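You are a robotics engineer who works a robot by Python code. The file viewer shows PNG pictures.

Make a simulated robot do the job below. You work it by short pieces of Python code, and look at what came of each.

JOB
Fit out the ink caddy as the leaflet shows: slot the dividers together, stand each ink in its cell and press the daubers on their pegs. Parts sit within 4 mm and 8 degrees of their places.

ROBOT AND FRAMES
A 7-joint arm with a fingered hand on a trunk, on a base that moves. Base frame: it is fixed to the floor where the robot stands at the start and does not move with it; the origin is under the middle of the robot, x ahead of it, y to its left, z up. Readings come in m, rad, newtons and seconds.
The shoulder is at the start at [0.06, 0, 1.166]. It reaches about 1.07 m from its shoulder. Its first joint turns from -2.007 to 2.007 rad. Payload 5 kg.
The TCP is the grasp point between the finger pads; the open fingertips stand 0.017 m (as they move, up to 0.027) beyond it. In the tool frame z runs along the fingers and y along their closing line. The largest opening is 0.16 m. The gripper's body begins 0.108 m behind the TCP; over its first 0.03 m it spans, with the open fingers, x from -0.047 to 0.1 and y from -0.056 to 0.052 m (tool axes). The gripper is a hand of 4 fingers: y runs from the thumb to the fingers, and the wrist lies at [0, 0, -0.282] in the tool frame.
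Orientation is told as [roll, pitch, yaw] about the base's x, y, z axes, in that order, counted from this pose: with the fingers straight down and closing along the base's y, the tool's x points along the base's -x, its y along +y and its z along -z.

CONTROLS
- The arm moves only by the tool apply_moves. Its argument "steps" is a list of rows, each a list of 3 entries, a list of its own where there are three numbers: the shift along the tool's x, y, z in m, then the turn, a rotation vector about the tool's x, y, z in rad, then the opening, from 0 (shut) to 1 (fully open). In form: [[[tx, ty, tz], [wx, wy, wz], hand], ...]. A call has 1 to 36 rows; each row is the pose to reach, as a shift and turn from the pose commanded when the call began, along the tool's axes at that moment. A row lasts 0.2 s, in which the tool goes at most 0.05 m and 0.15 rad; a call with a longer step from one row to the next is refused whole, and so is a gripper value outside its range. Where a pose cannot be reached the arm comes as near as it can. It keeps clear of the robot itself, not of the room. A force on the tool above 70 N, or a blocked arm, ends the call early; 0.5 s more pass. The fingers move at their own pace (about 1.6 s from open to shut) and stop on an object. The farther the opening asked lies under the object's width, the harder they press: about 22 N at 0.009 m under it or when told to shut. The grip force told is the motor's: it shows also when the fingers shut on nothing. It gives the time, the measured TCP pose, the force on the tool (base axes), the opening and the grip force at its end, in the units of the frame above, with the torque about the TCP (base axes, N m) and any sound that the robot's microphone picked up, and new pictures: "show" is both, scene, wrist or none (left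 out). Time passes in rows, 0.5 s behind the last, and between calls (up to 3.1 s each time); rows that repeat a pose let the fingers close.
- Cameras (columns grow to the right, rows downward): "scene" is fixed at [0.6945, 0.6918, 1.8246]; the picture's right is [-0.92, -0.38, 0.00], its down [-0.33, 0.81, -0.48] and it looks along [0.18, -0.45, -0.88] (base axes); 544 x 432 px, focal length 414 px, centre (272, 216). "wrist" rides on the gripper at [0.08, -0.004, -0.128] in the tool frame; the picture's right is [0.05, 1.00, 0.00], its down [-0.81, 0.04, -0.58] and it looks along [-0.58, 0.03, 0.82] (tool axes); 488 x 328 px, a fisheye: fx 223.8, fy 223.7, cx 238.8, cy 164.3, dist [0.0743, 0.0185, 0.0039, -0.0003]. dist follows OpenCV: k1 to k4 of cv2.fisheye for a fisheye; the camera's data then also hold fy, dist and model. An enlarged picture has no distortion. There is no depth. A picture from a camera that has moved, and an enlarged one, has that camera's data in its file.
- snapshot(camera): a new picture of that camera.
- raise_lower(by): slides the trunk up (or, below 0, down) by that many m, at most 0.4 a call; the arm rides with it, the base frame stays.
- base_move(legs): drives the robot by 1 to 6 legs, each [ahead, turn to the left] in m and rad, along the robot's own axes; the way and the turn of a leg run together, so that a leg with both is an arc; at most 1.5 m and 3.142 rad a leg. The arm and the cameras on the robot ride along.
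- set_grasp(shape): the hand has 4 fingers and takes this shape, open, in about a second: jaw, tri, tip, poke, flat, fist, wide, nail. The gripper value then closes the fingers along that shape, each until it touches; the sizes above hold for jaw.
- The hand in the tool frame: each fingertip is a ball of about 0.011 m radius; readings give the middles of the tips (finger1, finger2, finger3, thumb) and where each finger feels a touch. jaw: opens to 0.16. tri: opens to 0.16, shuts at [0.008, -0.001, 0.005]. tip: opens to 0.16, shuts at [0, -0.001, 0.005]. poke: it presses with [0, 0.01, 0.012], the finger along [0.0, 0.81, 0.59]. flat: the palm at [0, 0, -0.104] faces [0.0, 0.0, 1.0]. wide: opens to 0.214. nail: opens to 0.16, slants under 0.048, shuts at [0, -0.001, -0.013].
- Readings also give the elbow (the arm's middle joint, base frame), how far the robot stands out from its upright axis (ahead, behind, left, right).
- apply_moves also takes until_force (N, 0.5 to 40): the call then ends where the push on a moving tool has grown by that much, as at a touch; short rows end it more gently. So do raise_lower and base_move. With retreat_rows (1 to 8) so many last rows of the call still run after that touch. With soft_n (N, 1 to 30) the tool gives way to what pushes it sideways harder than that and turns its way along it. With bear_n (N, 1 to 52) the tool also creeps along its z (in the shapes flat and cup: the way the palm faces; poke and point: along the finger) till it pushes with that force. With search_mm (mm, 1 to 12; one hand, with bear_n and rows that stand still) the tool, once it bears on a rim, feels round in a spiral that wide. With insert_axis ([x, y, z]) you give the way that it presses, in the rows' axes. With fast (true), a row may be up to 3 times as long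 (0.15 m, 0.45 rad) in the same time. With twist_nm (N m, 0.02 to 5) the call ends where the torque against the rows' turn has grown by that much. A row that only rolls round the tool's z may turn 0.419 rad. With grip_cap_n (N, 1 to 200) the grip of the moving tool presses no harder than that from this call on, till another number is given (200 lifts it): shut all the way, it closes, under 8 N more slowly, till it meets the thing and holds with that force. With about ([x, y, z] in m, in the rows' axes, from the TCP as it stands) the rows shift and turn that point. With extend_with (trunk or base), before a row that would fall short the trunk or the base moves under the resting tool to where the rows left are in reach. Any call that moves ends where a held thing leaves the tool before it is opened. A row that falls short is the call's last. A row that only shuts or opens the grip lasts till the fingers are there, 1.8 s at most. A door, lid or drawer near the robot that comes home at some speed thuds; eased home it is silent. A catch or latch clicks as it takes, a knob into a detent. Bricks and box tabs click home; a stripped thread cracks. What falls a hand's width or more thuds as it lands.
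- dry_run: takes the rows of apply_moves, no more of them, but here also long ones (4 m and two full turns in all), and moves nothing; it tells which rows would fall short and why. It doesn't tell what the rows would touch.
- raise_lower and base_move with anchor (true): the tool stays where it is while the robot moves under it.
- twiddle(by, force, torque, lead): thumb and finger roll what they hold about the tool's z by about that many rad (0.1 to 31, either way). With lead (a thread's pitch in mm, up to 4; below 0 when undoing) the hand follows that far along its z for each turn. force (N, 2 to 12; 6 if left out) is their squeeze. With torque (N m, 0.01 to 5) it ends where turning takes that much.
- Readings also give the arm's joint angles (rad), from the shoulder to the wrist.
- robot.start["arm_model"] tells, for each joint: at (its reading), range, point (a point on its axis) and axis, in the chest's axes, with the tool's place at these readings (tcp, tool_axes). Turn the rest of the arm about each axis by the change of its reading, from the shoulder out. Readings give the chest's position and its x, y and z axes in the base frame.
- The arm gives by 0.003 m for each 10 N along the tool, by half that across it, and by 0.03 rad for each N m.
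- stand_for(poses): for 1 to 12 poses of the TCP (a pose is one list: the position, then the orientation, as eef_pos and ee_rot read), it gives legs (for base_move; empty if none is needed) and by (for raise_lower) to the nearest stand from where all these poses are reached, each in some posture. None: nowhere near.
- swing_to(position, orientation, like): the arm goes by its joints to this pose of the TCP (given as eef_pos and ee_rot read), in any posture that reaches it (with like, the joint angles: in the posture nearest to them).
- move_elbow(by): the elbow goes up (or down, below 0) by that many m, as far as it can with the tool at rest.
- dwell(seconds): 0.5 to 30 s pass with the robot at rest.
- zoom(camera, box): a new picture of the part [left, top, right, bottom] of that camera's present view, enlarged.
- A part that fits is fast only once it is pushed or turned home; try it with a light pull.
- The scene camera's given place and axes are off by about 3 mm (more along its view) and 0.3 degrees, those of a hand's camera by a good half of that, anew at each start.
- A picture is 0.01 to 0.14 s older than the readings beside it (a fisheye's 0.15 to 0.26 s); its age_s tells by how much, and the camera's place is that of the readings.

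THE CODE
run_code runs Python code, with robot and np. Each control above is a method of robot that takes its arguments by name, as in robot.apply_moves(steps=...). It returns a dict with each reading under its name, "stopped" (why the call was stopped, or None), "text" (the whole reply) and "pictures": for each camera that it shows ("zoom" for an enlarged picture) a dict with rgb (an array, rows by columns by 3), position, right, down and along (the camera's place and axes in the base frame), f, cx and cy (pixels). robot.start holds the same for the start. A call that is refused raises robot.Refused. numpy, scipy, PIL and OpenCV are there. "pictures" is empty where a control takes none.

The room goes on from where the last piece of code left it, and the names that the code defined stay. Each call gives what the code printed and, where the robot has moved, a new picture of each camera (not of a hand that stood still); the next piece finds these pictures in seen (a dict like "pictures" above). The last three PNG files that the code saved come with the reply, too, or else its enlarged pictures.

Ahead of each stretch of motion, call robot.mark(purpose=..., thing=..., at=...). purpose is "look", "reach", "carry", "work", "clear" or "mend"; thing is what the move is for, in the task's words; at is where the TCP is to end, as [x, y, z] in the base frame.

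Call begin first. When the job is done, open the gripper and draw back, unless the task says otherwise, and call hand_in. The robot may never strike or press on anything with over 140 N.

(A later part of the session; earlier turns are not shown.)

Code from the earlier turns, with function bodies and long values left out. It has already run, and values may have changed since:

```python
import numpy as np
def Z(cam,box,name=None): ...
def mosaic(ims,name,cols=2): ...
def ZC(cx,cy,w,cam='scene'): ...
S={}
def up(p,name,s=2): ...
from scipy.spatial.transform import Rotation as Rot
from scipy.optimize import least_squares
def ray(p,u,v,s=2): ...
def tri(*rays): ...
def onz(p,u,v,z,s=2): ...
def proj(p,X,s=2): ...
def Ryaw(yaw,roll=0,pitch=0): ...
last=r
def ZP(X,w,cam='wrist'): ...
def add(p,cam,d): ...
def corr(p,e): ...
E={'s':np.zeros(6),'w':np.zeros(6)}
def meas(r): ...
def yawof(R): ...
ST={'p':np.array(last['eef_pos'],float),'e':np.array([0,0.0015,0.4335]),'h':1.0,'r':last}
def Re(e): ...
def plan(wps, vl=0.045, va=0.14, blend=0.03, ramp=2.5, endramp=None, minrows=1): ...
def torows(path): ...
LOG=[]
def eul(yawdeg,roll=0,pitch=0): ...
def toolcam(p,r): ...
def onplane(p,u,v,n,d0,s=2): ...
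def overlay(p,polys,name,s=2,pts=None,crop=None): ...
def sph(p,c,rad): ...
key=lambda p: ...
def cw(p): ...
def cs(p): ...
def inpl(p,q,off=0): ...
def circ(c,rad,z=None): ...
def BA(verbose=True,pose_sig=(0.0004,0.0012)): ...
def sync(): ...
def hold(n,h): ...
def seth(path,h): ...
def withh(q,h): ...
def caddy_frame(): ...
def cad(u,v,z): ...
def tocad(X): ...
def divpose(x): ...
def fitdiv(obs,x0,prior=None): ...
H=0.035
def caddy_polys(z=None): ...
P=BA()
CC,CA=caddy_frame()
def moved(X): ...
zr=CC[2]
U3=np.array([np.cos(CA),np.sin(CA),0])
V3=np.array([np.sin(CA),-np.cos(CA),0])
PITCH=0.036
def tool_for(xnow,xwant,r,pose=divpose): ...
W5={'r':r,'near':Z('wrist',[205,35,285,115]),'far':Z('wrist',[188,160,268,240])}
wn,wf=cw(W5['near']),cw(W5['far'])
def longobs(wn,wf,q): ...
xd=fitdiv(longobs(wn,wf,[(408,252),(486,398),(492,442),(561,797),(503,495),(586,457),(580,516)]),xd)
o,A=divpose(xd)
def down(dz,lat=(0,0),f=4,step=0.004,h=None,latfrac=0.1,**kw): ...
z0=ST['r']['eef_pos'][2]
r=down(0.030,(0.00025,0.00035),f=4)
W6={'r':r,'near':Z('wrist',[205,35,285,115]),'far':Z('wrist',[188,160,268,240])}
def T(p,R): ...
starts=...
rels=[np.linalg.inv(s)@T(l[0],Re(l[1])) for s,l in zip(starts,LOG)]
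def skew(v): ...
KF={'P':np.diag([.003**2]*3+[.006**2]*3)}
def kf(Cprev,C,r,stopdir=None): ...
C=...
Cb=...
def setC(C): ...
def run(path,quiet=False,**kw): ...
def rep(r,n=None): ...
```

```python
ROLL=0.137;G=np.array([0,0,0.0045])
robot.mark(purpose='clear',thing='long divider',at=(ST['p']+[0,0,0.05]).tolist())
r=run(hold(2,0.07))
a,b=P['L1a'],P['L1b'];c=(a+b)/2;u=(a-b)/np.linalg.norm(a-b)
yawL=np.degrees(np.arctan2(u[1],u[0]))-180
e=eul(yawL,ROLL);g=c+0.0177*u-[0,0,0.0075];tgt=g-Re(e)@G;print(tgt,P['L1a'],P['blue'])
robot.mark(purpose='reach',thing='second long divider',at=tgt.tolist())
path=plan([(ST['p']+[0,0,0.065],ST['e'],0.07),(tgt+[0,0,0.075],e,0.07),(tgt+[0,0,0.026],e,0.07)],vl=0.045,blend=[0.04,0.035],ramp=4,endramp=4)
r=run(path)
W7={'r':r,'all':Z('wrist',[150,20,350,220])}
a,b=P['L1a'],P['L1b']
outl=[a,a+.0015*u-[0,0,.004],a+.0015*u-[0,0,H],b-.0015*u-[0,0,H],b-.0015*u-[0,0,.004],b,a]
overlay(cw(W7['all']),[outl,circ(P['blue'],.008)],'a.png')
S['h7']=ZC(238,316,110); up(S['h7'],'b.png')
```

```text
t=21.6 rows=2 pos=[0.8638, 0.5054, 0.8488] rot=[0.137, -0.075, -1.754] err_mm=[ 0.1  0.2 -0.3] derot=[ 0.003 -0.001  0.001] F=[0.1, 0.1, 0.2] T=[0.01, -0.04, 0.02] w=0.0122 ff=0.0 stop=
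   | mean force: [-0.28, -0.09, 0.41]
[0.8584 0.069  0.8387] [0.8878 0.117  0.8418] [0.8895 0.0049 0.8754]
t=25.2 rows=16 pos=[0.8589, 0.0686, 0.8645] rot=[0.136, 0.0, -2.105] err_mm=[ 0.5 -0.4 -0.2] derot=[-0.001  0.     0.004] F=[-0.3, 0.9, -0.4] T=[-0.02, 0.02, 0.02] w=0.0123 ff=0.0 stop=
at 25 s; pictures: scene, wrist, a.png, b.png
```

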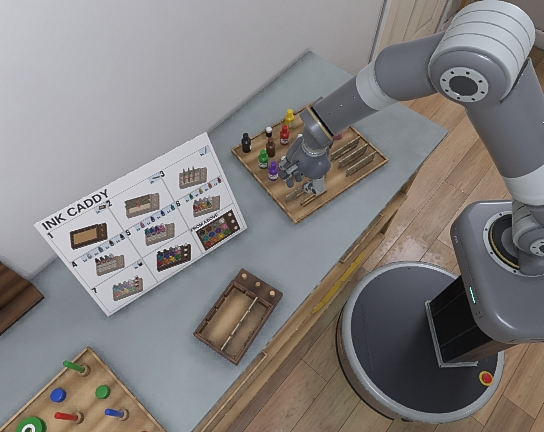

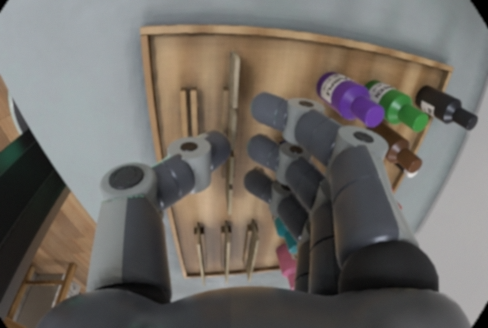

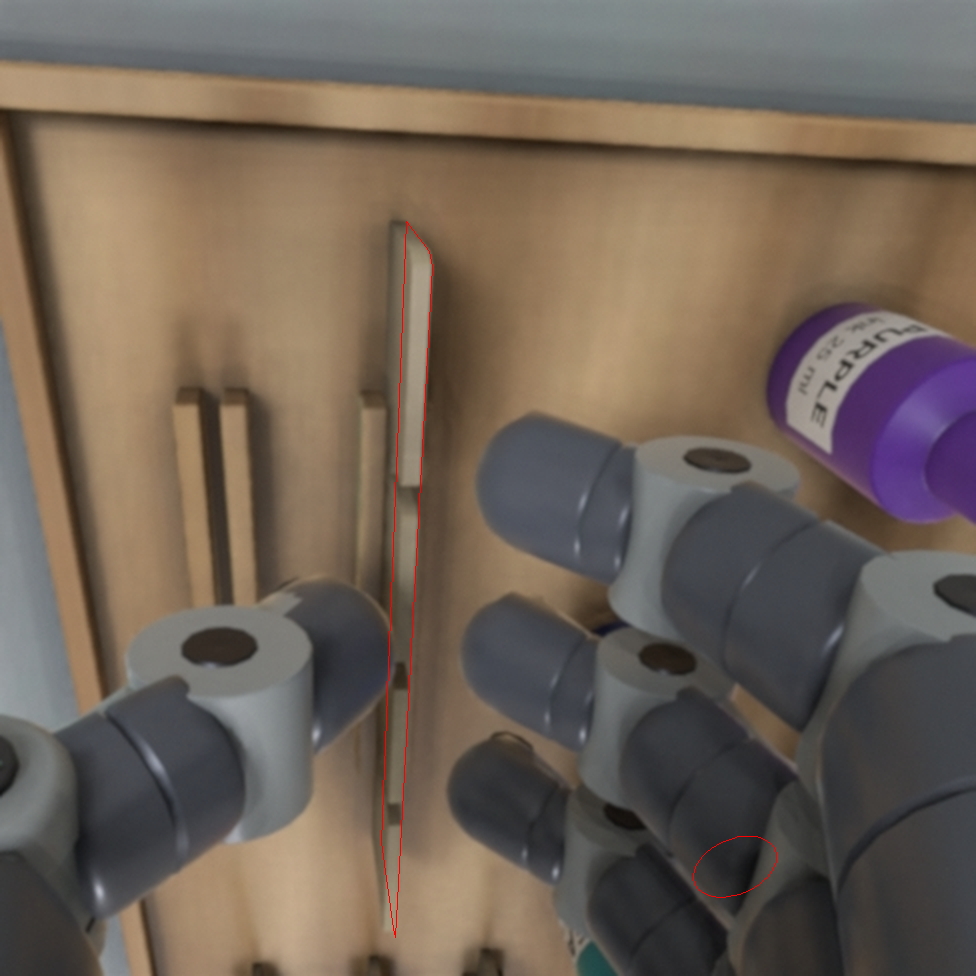

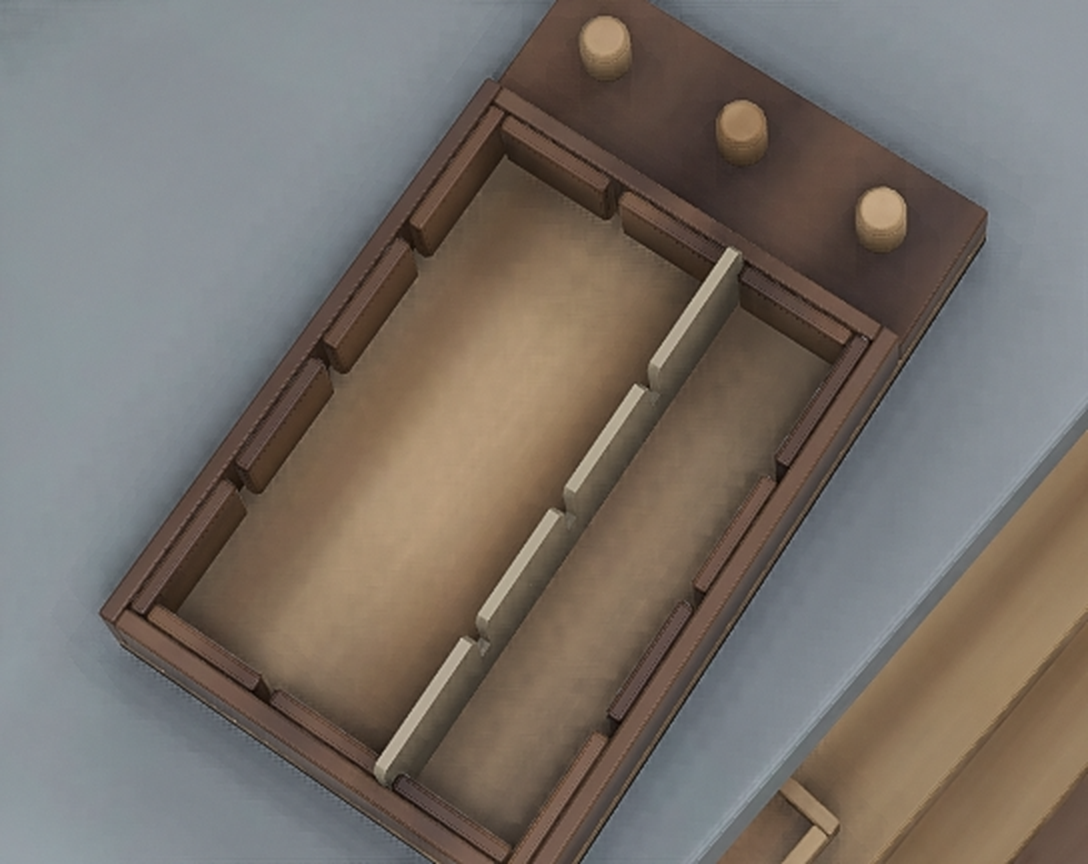

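```python
p7=cw(W7['all'])
a7,b7=onz(p7,422,262,P['L1a'][2]),onz(p7,389,933,P['L1a'][2]);print(a7-P['L1a'],b7-P['L1b'])
n=np.array([u[1],-u[0],0]);off=((a7-P['L1a'])*0.6+(b7-P['L1b'])*0.4)@n
t,R=meas(W7['r']);tg2=tgt+n*off-(t-ST['p'])*[1,1,0]*0.7
print(off,tg2-tgt)
path=plan([(tg2+[0,0,0.015],e,0.07),(tg2,e,0.07)],vl=0.005,blend=0.005,ramp=1)
r=run(path,until_force=5)
if not r['stopped']:
    r=run(hold(2,0));rg=r;print(r['fingertips'])
    W8={'r':r,'near':Z('wrist',[205,35,285,115]),'far':Z('wrist',[188,160,268,240])}
    if r['finger_force']>8:
        e=eul(np.degrees(CA)-180,ROLL);g=cad(0.0177,PITCH/2,zr+0.009+H-0.0075);tgt=g-Re(e)@G
        robot.mark(purpose='carry',thing='second long divider',at=(tgt-[0,0,0.032]).tolist())
        p0=ST['p'].copy()
        path=plan([(p0+[0,0,0.08],ST['e'],0),(np.r_[tgt[:2],0.92],e,0),(tgt,e,0)],vl=0.04,blend=[0.04,0.025],ramp=5,endramp=5)
        r=run(path+[path[-1]]); print(r['fingertips'])
        W9={'r':r,'near':Z('wrist',[205,35,285,115]),'far':Z('wrist',[188,160,268,240])}
        up(W9['near'],'a.png');up(W9['far'],'b.png');mosaic([W8['near']['rgb'],W8['far']['rgb']],'c.png')
```

```text
[-0.0011  0.0015  0.    ] [-0.0004  0.0027  0.0002]
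-0.0017410034186054358 [-0.0017  0.0011  0.    ]
t=26.8 rows=6 pos=[0.8565, 0.0677, 0.8364] rot=[0.136, 0.002, -2.105] err_mm=[-0.1 -2.4 -2.3] derot=[-0.001  0.002  0.004] F=[0.2, 0.4, -0.1] T=[-0.01, 0.01, 0.04] w=0.0123 ff=0.0 stop=
t=28.1 rows=2 pos=[0.8568, 0.0673, 0.8364] rot=[0.138, 0.002, -2.105] err_mm=[ 0.2 -2.5 -1.5] derot=[0.001 0.001 0.004] F=[0.3, -0.7, -0.6] T=[0.01, -0.03, 0.02] w=0.0013 ff=22.1 stop=
   | mean force: [0.46, -0.36, 0.24]
   | touch: [[0.0298, 0.0005, 0.0045], [-0.0004, 0.0005, 0.005], [-0.029, 0.0009, 0.0049], [-0.0001, -0.0016, 0.0041]]
[[0.0299, 0.0091, 0.0052], [-0.0004, 0.0087, 0.0066], [-0.0294, 0.0091, 0.0067], [0.0003, -0.0116, 0.0026]]
t=32.1 rows=19 pos=[0.8985, 0.4993, 0.8752] rot=[0.143, 0.002, -1.752] err_mm=[-0.1  1.   0.6] derot=[0.006 0.002 0.001] F=[0.0, 0.5, -0.2] T=[0.04, 0.01, -0.02] w=0.0013 ff=22.3 stop=
   | touch: [[0.0295, 0.0011, 0.0061], [-0.0001, 0.0004, 0.0055], [-0.0305, 0.0006, 0.0047], [0.0004, -0.0022, 0.0039]]
[[0.0307, 0.0083, 0.0056], [-0.0004, 0.0087, 0.0066], [-0.0294, 0.0091, 0.0067], [0.0004, -0.0107, 0.0029]]
at 32 s; pictures: scene, wrist, a.png, b.png, c.png
```

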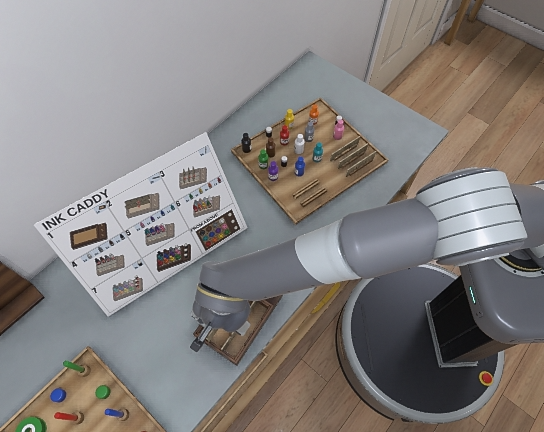

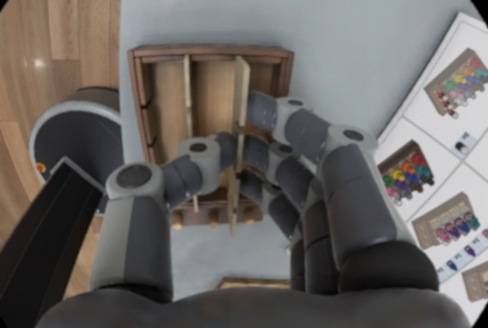

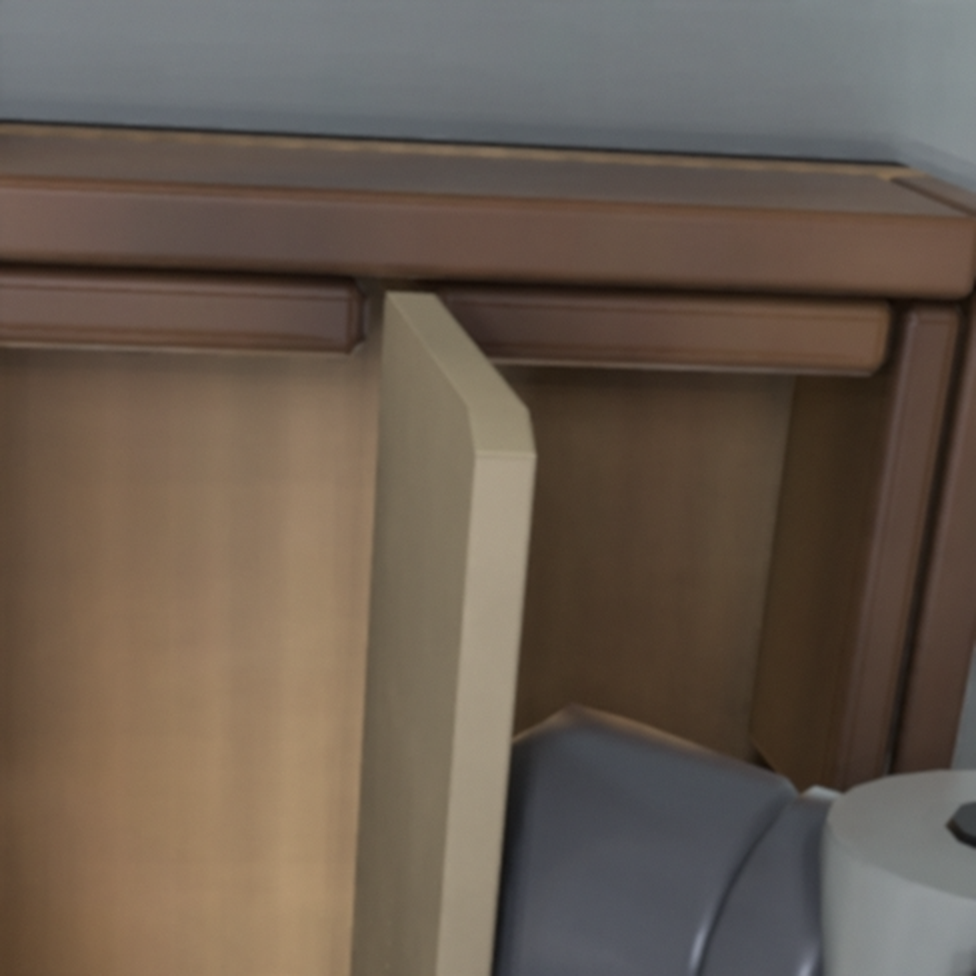

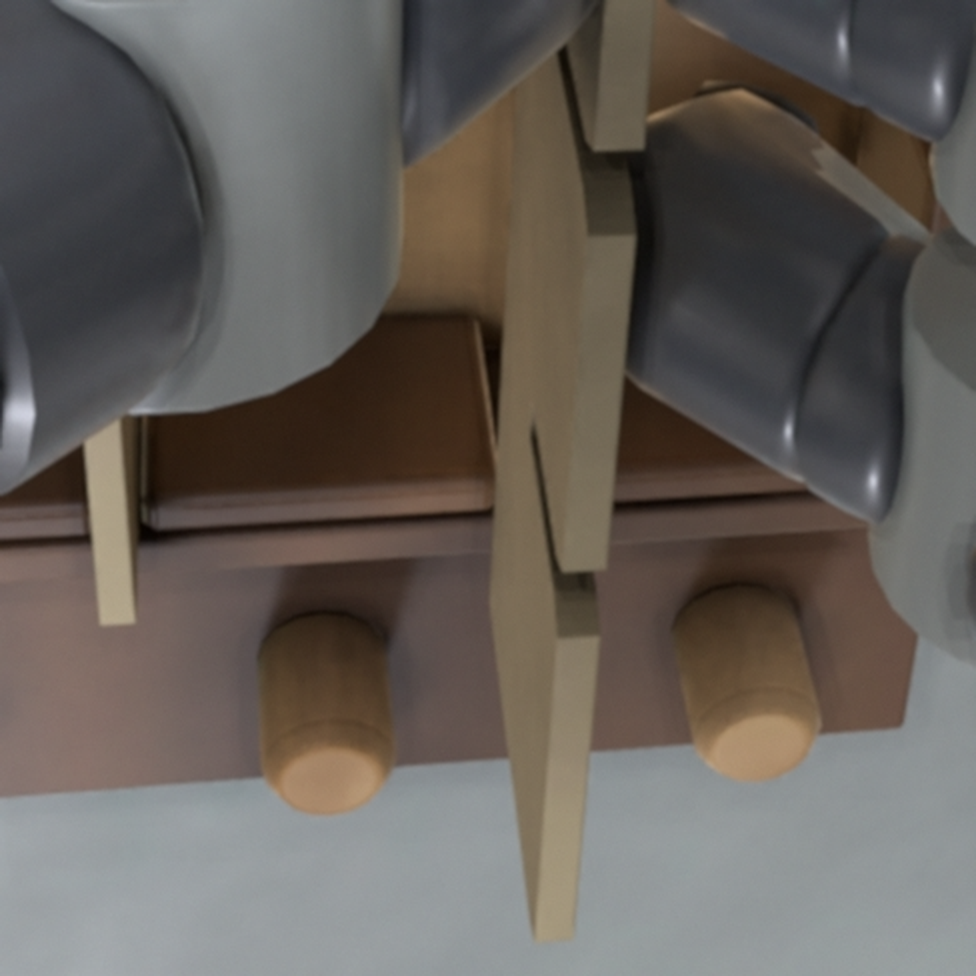

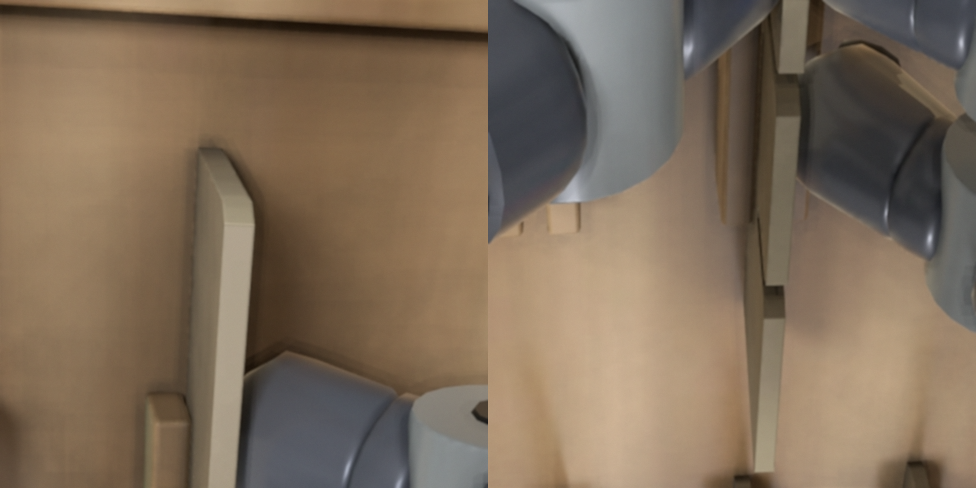

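```python
def pnp(obs,sig=(0.002,0.004)):
    # obs: (pic,(u,v,z) or (u,v,z,freeaxis),pixel,sigma); returns camera correction
    def res(e):
        out=[]
        for p,m,uv,s in obs:
            q=corr(p,E['w']+e)
            if len(m)==3: out.append((proj(q,cad(*m))[0]-uv)/s)
            else:
                d=np.zeros(3);d[m[3]]=0.005
                a,b=proj(q,np.array([cad(*(np.array(m[:3])-d)),cad(*(np.array(m[:3])+d))]));t=(b-a)/np.linalg.norm(b-a);w=np.array(uv)-a
                out.append([(w[0]*t[1]-w[1]*t[0])/s])
        return np.concatenate(out+[e/([sig[0]]*3+[sig[1]]*3)])
    s=least_squares(res,np.zeros(6),x_scale=1e-3);print('pnp',np.round(s.x*1e3,1),'res',np.round(s.fun[:-6],1));return E['w']+s.x
ZPEG=0.839;UPEG=-0.1043
n9,f9=W9['near'],W9['far']
e9=pnp([(n9,(.073,.0159,zr-.0007),(363,315),3),(n9,(.0757,0,zr,1),(130,266),3),(n9,(.0757,.045,zr,1),(800,293),3),(n9,(.0806,0.02,zr,1),(450,191),4),(n9,(.073,.052,zr-.0007),(889,335),4),(n9,(.078,.0572,zr),(972,255),5),
(f9,(UPEG,0,ZPEG),(331,781),3),(f9,(UPEG,.042,ZPEG),(762,747),3),(f9,(-.1222,.0621,.8237),(903,725),4),(f9,(-.0757,0,zr,1),(300,529),3),(f9,(-.0806,0,zr,1),(300,565),3),(f9,(-.073,-.0159,zr-.0007),(143,512),5)])
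wn,wf=corr(n9,e9),corr(f9,e9)
xd=fitdiv(longobs(wn,wf,[(410,293),(497,407),(505,455),(554,939),(491,605),(583,571),(578,635)]),[0,0.018,0.843,0,0,0])
o,A=divpose(xd);print([tocad(o+A@np.array(m)) for m in[(.0752,0,0),(-.0752,0,0)]])
print('first divider top end',tocad(onplane(wf,117,624,U3,U3@CC-0.0737)))
```

```text
pnp [-0.4  1.1 -1.5 -2.1  0.3  0.5] res [-0.1  0.7 -0.6 -1.   0.1 -0.7  0.2  0.8  0.7  0.  -0.7 -0.5 -0.3  0.1  0.9  0.1  0.6  0.7  0. ]
fit [ 0.0017  0.016   0.8475 -0.01   -0.0019 -0.0109] sd [0.0002 0.0001 0.0003 0.0011 0.0042 0.0029] 
res [ 0.1 -0.6 -0.5 -0.3  0.   0.8 -0.3  1.  -0.2  0.5  0.4 -1.3  0.3 -0.6]
[array([0.0769, 0.0168, 0.8483]), array([-0.0735,  0.0153,  0.8467])]
first divider top end [-0.0737 -0.0184  0.8454]
at 32 s; pictures: none, as the robot has not moved
```

```python
def cmd_for(xnow,xwant,pose=divpose):
    o,A=pose(xnow);o2,A2=pose(xwant);t,R=ST['p'],Re(ST['e'])
    dR=A2@A.T
    t2=o2+dR@(t-o);e=yawof(dR@R);e[2]+=2*np.pi*np.round((ST['e'][2]-e[2])/(2*np.pi))
    return t2,e
t2,e2=cmd_for(xd,[0,0.018,zr+0.003,0,0,0]);print(t2-ST['p'],e2-ST['e'])
path=plan([(t2,e2,0)],vl=0.005,va=0.03,ramp=1.5,minrows=3)
r=run(path+[path[-1]])
W10={'r':r,'near':Z('wrist',[205,35,285,115]),'far':Z('wrist',[188,160,268,240])}
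up(W10['near'],'a.png');up(W10['far'],'b.png')
```

```text
[ 0.0016 -0.0017 -0.011 ] [-0.0019 -0.0109  0.01  ]
t=33.3 rows=5 pos=[0.9003, 0.4957, 0.8633] rot=[0.141, -0.013, -1.744] err_mm=[ 0.1 -1.  -0.4] derot=[ 0.005 -0.002 -0.001] F=[0.9, -0.4, 0.4] T=[0.02, 0.01, 0.02] w=0.0013 ff=22.3 stop=
   | touch: [[0.0303, 0.0011, 0.0052], [-0.0001, 0.0004, 0.0047], [-0.03, 0.0001, 0.0057], [0.0001, -0.0018, 0.0035]]
at 33 s; pictures: scene, wrist, a.png, b.png
```

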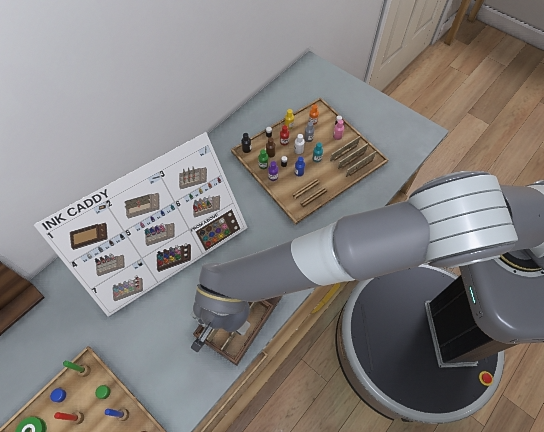

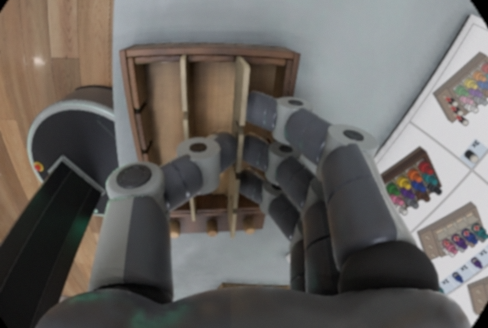

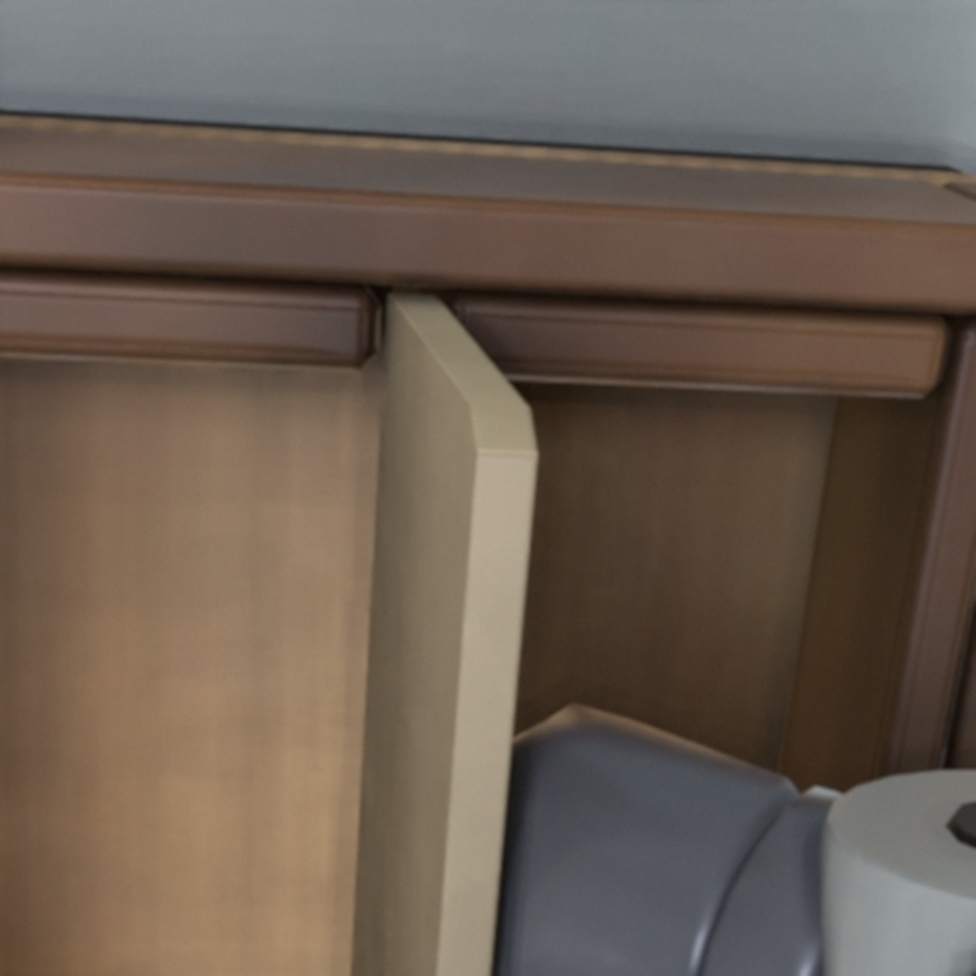

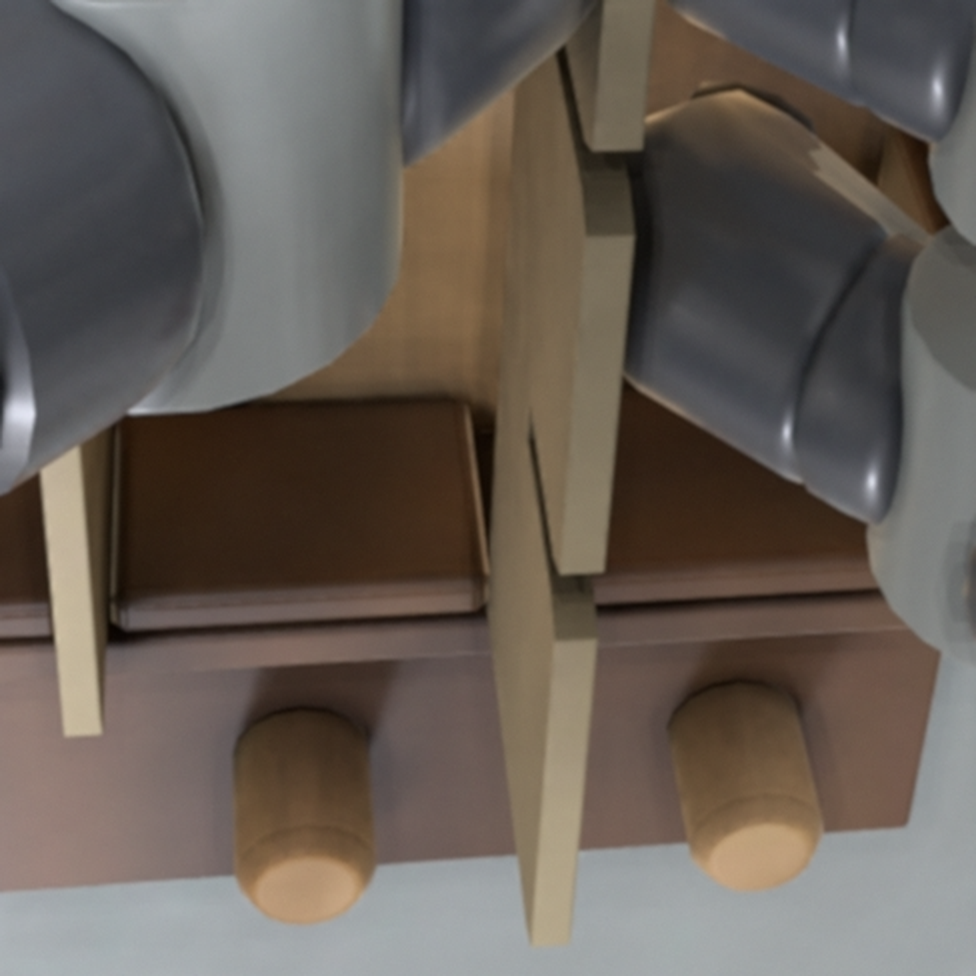

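```python
n9,f9=W10['near'],W10['far']
e9=pnp([(n9,(.073,.0159,zr-.0007),(378,327),3),(n9,(.0757,0,zr,1),(130,270),3),(n9,(.0757,.045,zr,1),(800,305),3),(n9,(.0806,0.02,zr,1),(450,192),4),(n9,(.073,.052,zr-.0007),(946,352),4),
(f9,(UPEG,0,ZPEG),(307,888),3),(f9,(UPEG,.042,ZPEG),(762,853),3),(f9,(-.1222,.0621,.8237),(908,825),4),(f9,(-.0757,0,zr,1),(300,624),3),(f9,(-.0806,0,zr,1),(300,663),3),(f9,(-.073,-.0159,zr-.0007),(112,612),5),(f9,(-.073,.0159,zr-.0007),(486,592),5)])
wn,wf=corr(n9,e9),corr(f9,e9)
xd=fitdiv(longobs(wn,wf,[(412,294),(499,405),(507,454),(550,944),(489,610),(581,574),(575,639)]),[0,0.018,0.836,0,0,0])
o,A=divpose(xd);print([tocad(o+A@np.array(m)) for m in[(.0752,0,0),(-.0752,0,0)]])
```

```text
pnp [-1.2 -1.2  1.   2.9 -1.  -1.8] res [-0.2  0.6 -0.4 -1.  -0.  -0.1  0.8  0.4 -1.  -0.9 -0.3 -0.2 -0.2  1.2  0.9  0.8 -0.3  0.3 -0.5]
fit [-0.      0.0176  0.8336 -0.003   0.0019 -0.0005] sd [0.0002 0.0001 0.0002 0.0011 0.0042 0.0029] 
res [ 0.2 -0.6 -0.5  0.   0.   0.7 -0.1  1.  -0.4  0.5  0.2 -1.2  0.3 -0.7]
[array([0.0752, 0.0178, 0.8337]), array([-0.0752,  0.0173,  0.8336])]
at 33 s; pictures: none, as the robot has not moved
```

```python
z0=ST['r']['eef_pos'][2]
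r=down(0.027,(0,0.0003),f=4);print(z0-r['eef_pos'][2],r['fingertips'])
W11={'r':r,'near':Z('wrist',[205,35,285,115]),'far':Z('wrist',[188,170,268,250])}
mosaic([W11['near']['rgb'],W11['far']['rgb']],'a.png')
```

```text
t=35.3 rows=7 pos=[0.8993, 0.4964, 0.8424] rot=[0.139, -0.013, -1.744] err_mm=[-1.2 -0.2  0. ] derot=[ 0.003 -0.002 -0.001] F=[-1.5, 0.4, 0.9] T=[0.02, 0.07, 0.0] w=0.0018 ff=21.6 stop=stopped in row 7: the force on the tool changed by as much as was aske
   | touch: [[0.0295, 0.0007, 0.0034], [-0.0001, 0.0007, 0.0048], [-0.0305, -0.0008, 0.0044], [-0.0004, -0.0021, 0.0048]]
0.02089999999999992 [[0.0302, 0.0087, 0.0053], [-0.0004, 0.0087, 0.0066], [-0.0302, 0.0085, 0.006], [-0.0001, -0.0123, 0.0032]]
at 35 s; pictures: scene, wrist, a.png
```

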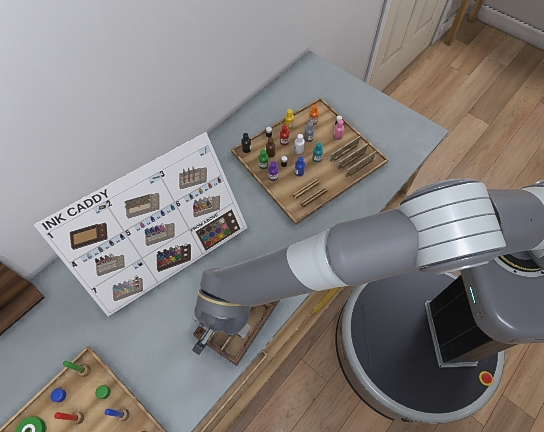

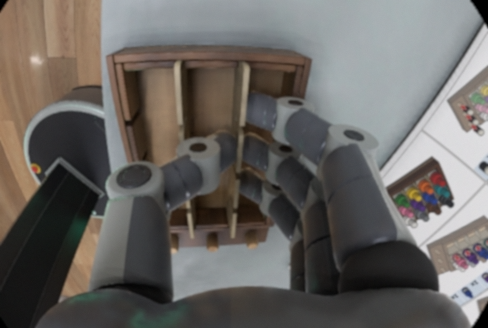

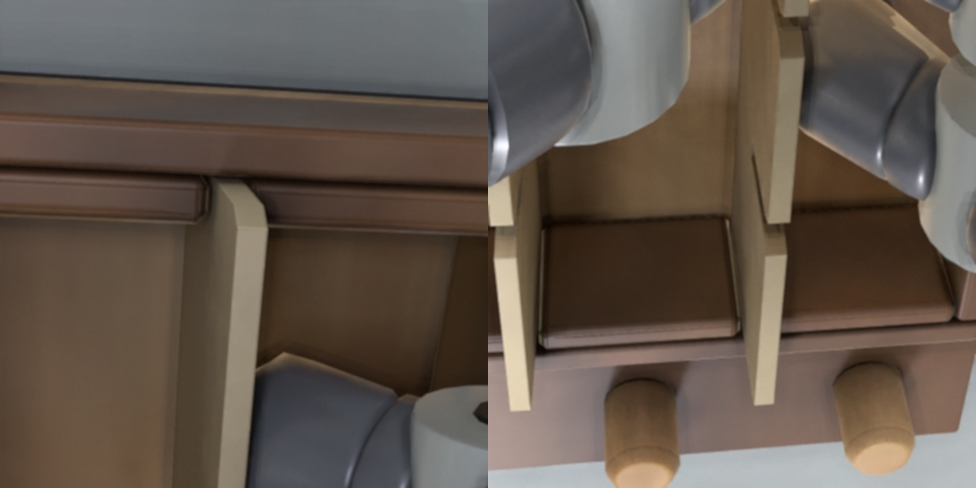

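```python
wf,wn=cw(W11['far']),cw(W11['near'])
print(tocad(onplane(wf,64,820,U3,U3@CC-0.0737)),tocad(onplane(wf,554,810,U3,U3@CC-0.0737)))
W11['all']=Z('wrist',[150,40,330,220]);up(W11['all'],'a.png')
```

```text
[-0.0737 -0.019   0.8463] [-0.0737  0.0185  0.8486]
at 35 s; pictures: a.png
```

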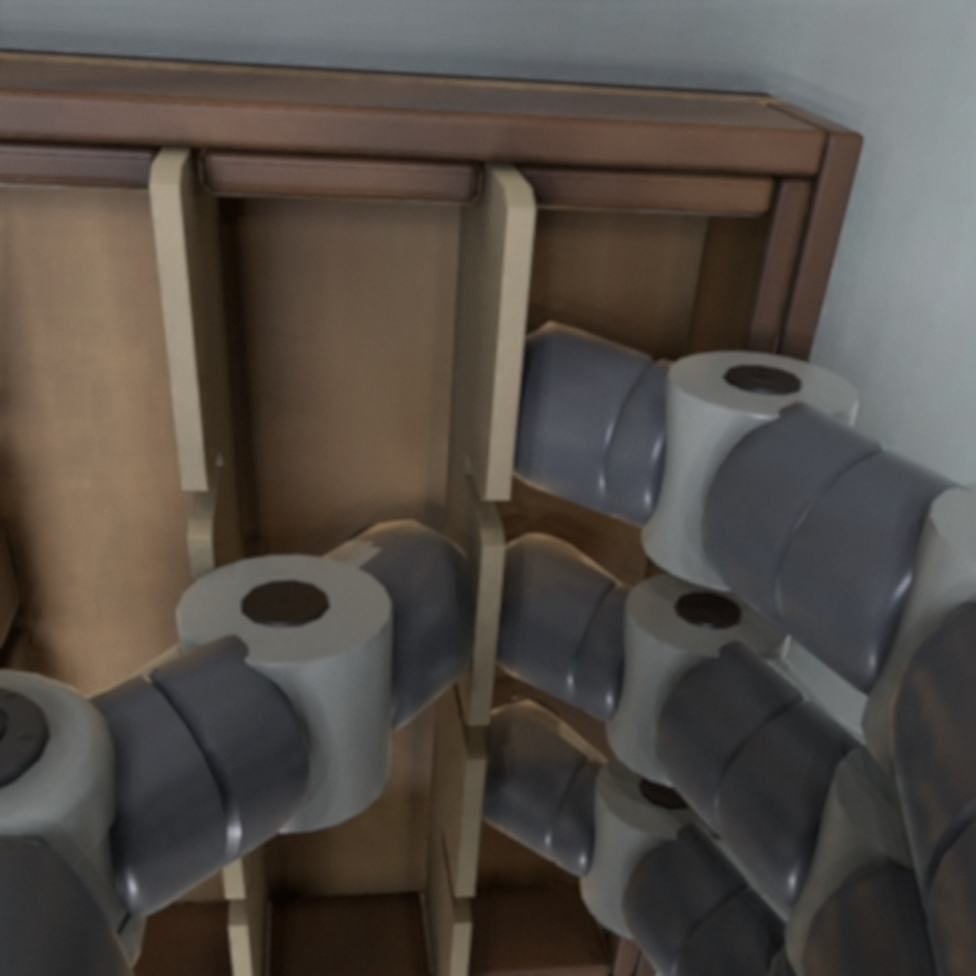

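```python
robot.mark(purpose='clear',thing='second long divider',at=(ST['p']+[0,0,0.05]).tolist())
q=np.r_[ST['p']+0.0008*V3,ST['e'],0.032]
r=run([q,q,q])
a,b=P['S3a'],P['S3b'];c=(a+b)/2;u=(a-b)/np.linalg.norm(a-b)
yawS=np.degrees(np.arctan2(u[1],u[0]))-180
e=eul(yawS,ROLL);g=c-[0,0,0.0075];tgt=g-Re(e)@G;print(tgt,yawS)
robot.mark(purpose='reach',thing='short divider',at=tgt.tolist())
path=plan([(ST['p']+[0,0,0.09],ST['e'],0.032),(np.r_[tgt[:2],0.94],e,0.032)],vl=0.045,blend=[0.05],ramp=5,endramp=3)
r=run(path)
r=robot.set_grasp(shape='tip');ST['r']=r;ST['h']=1.0;rep(r);print(r['fingertips'])
S['h12']=ZC(238,316,110); up(S['h12'],'a.png')
S['h12b']=ZP(ST['p'],150,'scene'); up(S['h12b'],'b.png')
```

```text
t=36.1 rows=3 pos=[0.9006, 0.4967, 0.8433] rot=[0.139, -0.011, -1.744] err_mm=[-0.5  0.3  0.9] derot=[ 0.003 -0.    -0.001] F=[-0.1, 0.5, 2.6] T=[-0.01, 0.13, -0.03] w=0.0038 ff=0.1 stop=
   | mean force: [-1.36, 0.33, 3.12]
   | touch: [-, -, -, [0.0006, -0.0029, 0.0049]]
[ 0.727  -0.083   0.8393] -120.67226840321527
t=40.4 rows=19 pos=[0.7264, -0.0848, 0.9375] rot=[0.137, 0.006, -2.105] err_mm=[-0.6 -1.8 -2.5] derot=[0.    0.006 0.001] F=[-0.4, -0.2, -0.5] T=[-0.01, -0.01, -0.01] w=0.005 ff=0.1 stop=
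   | touch: [[0.0318, 0.002, 0.0039], [0.0001, 0.0013, 0.0043], [-0.0303, -0.0001, 0.0039], [-0.0006, -0.0025, 0.0042]]
t=41.3 rows=None pos=[0.7266, -0.0847, 0.9378] rot=[0.137, 0.007, -2.107] err_mm=[-0.3 -1.5 -0.9] derot=[-0.     0.006 -0.001] F=[-0.1, -0.8, -0.4] T=[-0.02, 0.0, -0.01] w=0.1599 ff=0.1 stop=
[[0.0301, 0.1221, -0.0118], [-0.0003, 0.0881, 0.007], [-0.0305, 0.1212, -0.0125], [-0.0003, -0.0888, 0.0058]]
at 41 s; pictures: scene, wrist, a.png, b.png
```

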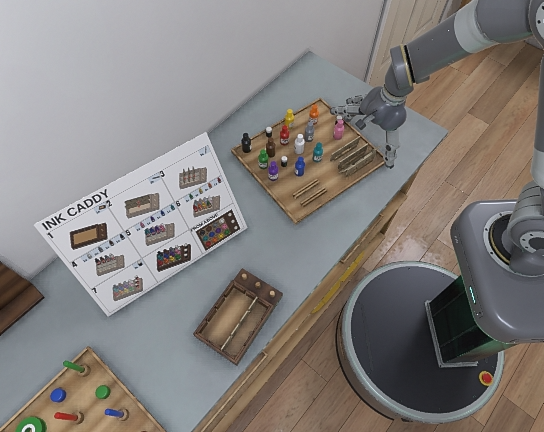

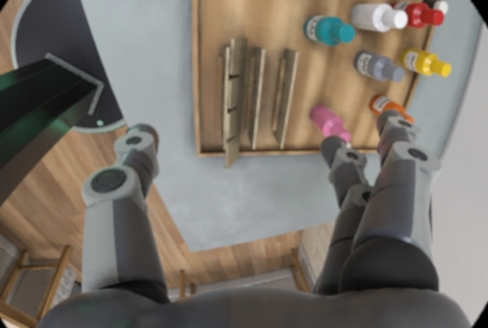

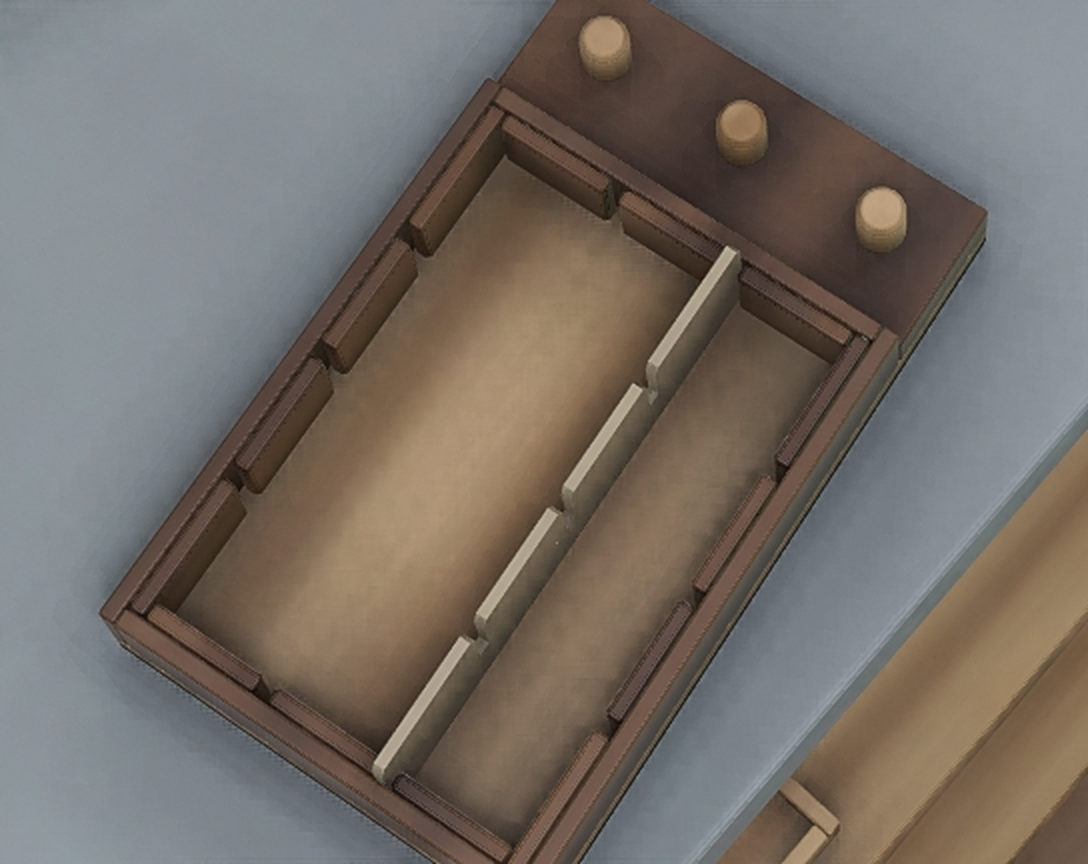

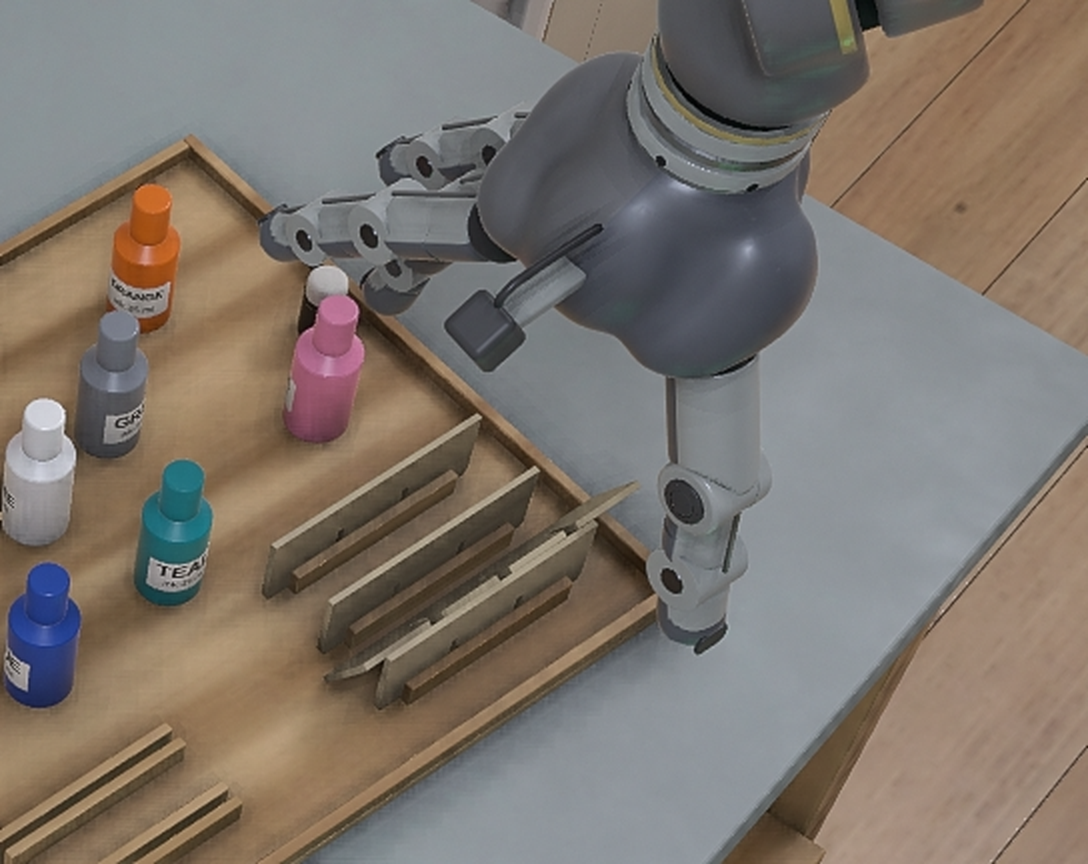

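```python
S['m1']=ZC(358,160,64); up(S['m1'],'a.png')
WM={'r':r,'a':Z('wrist',[190,30,330,170])}; up(WM['a'],'b.png')
WM['near']=Z('wrist',[205,30,275,100]); WM['far']=Z('wrist',[200,105,270,175])
up(WM['near'],'c.png')
```

```text
at 41 s; pictures: a.png, b.png, c.png
```

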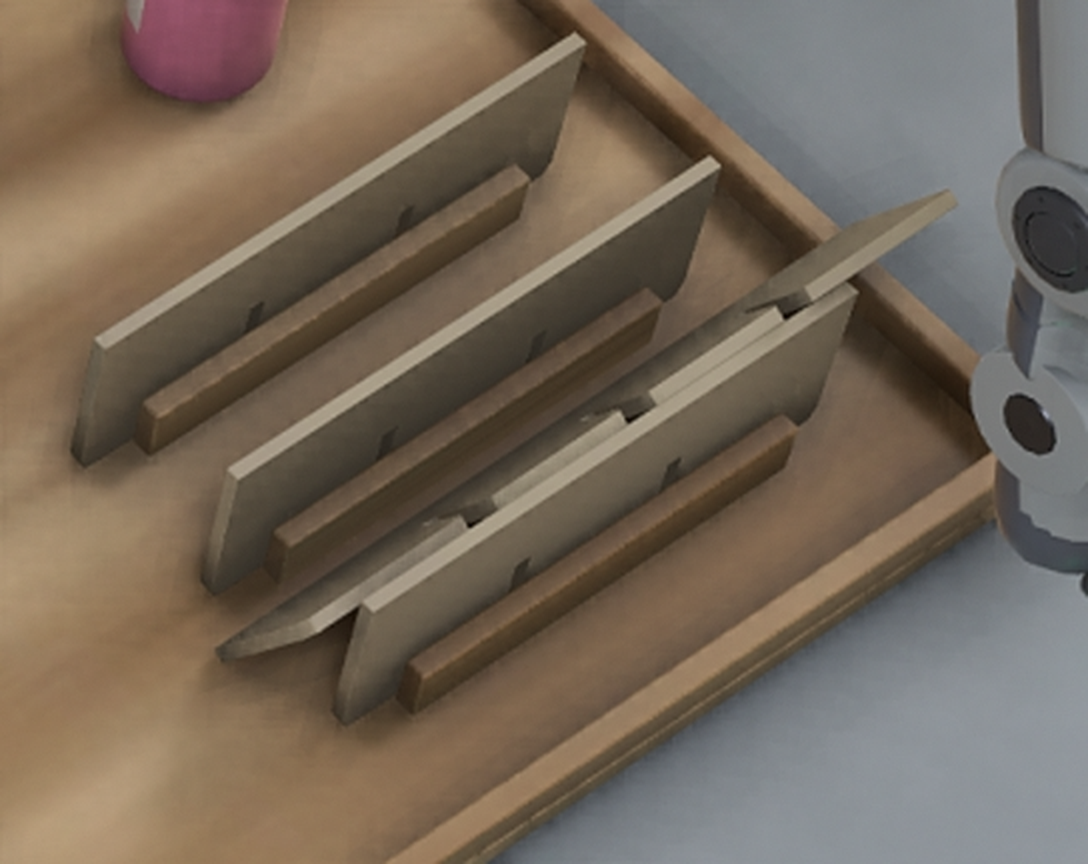

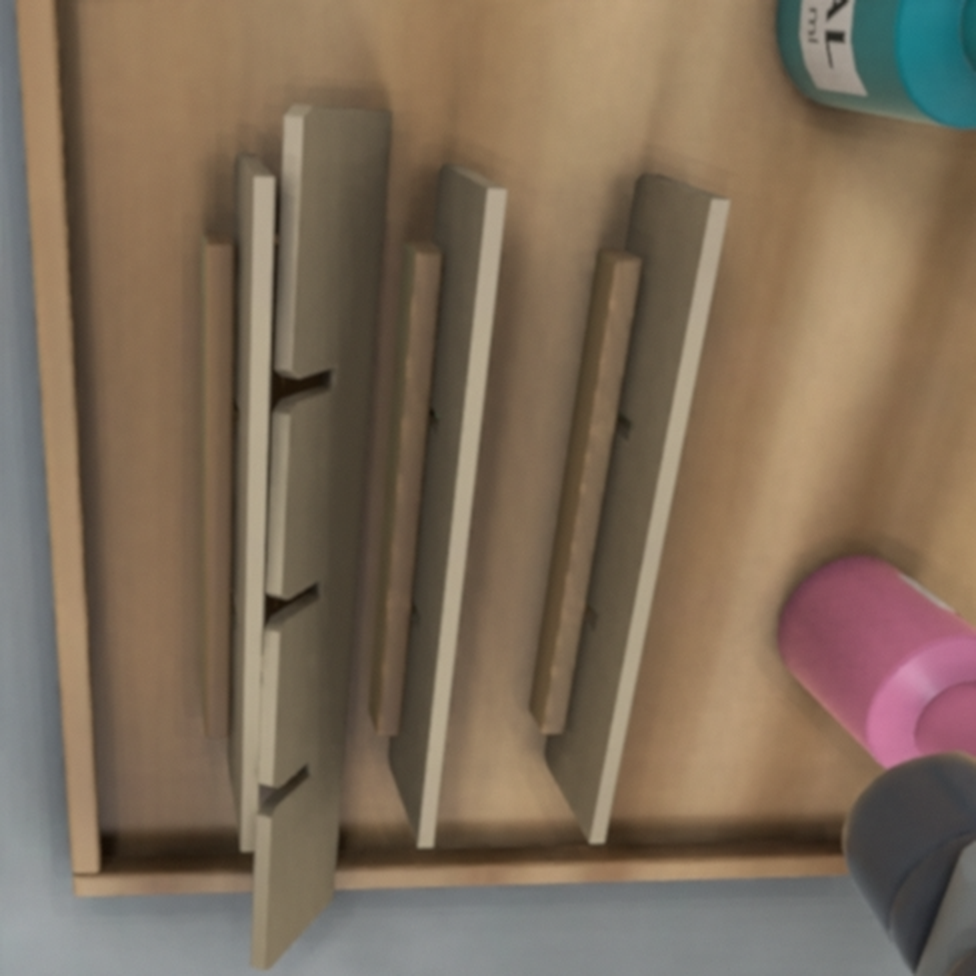

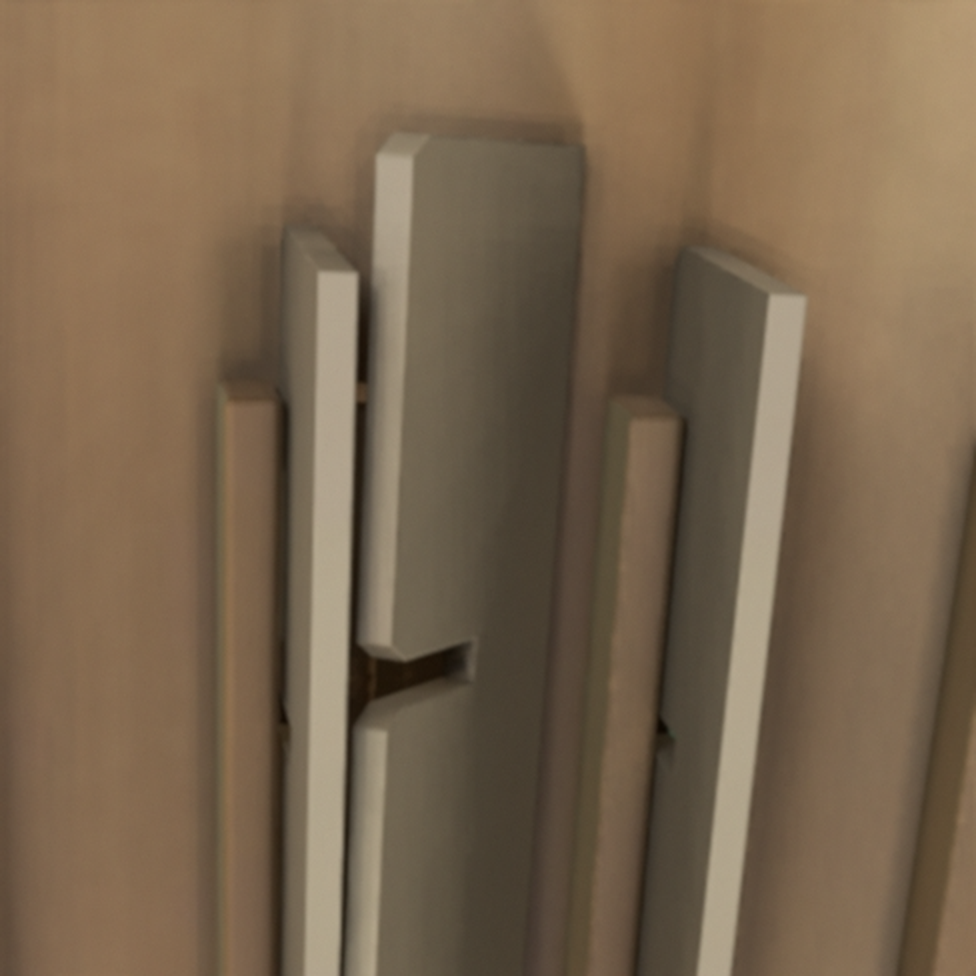

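```python
up(WM['far'],'a.png')
S['m2']=ZC(347,170,32); up(S['m2'],'b.png')
S['m3']=ZC(371,153,32); up(S['m3'],'c.png')
```

```text
at 41 s; pictures: a.png, b.png, c.png
```

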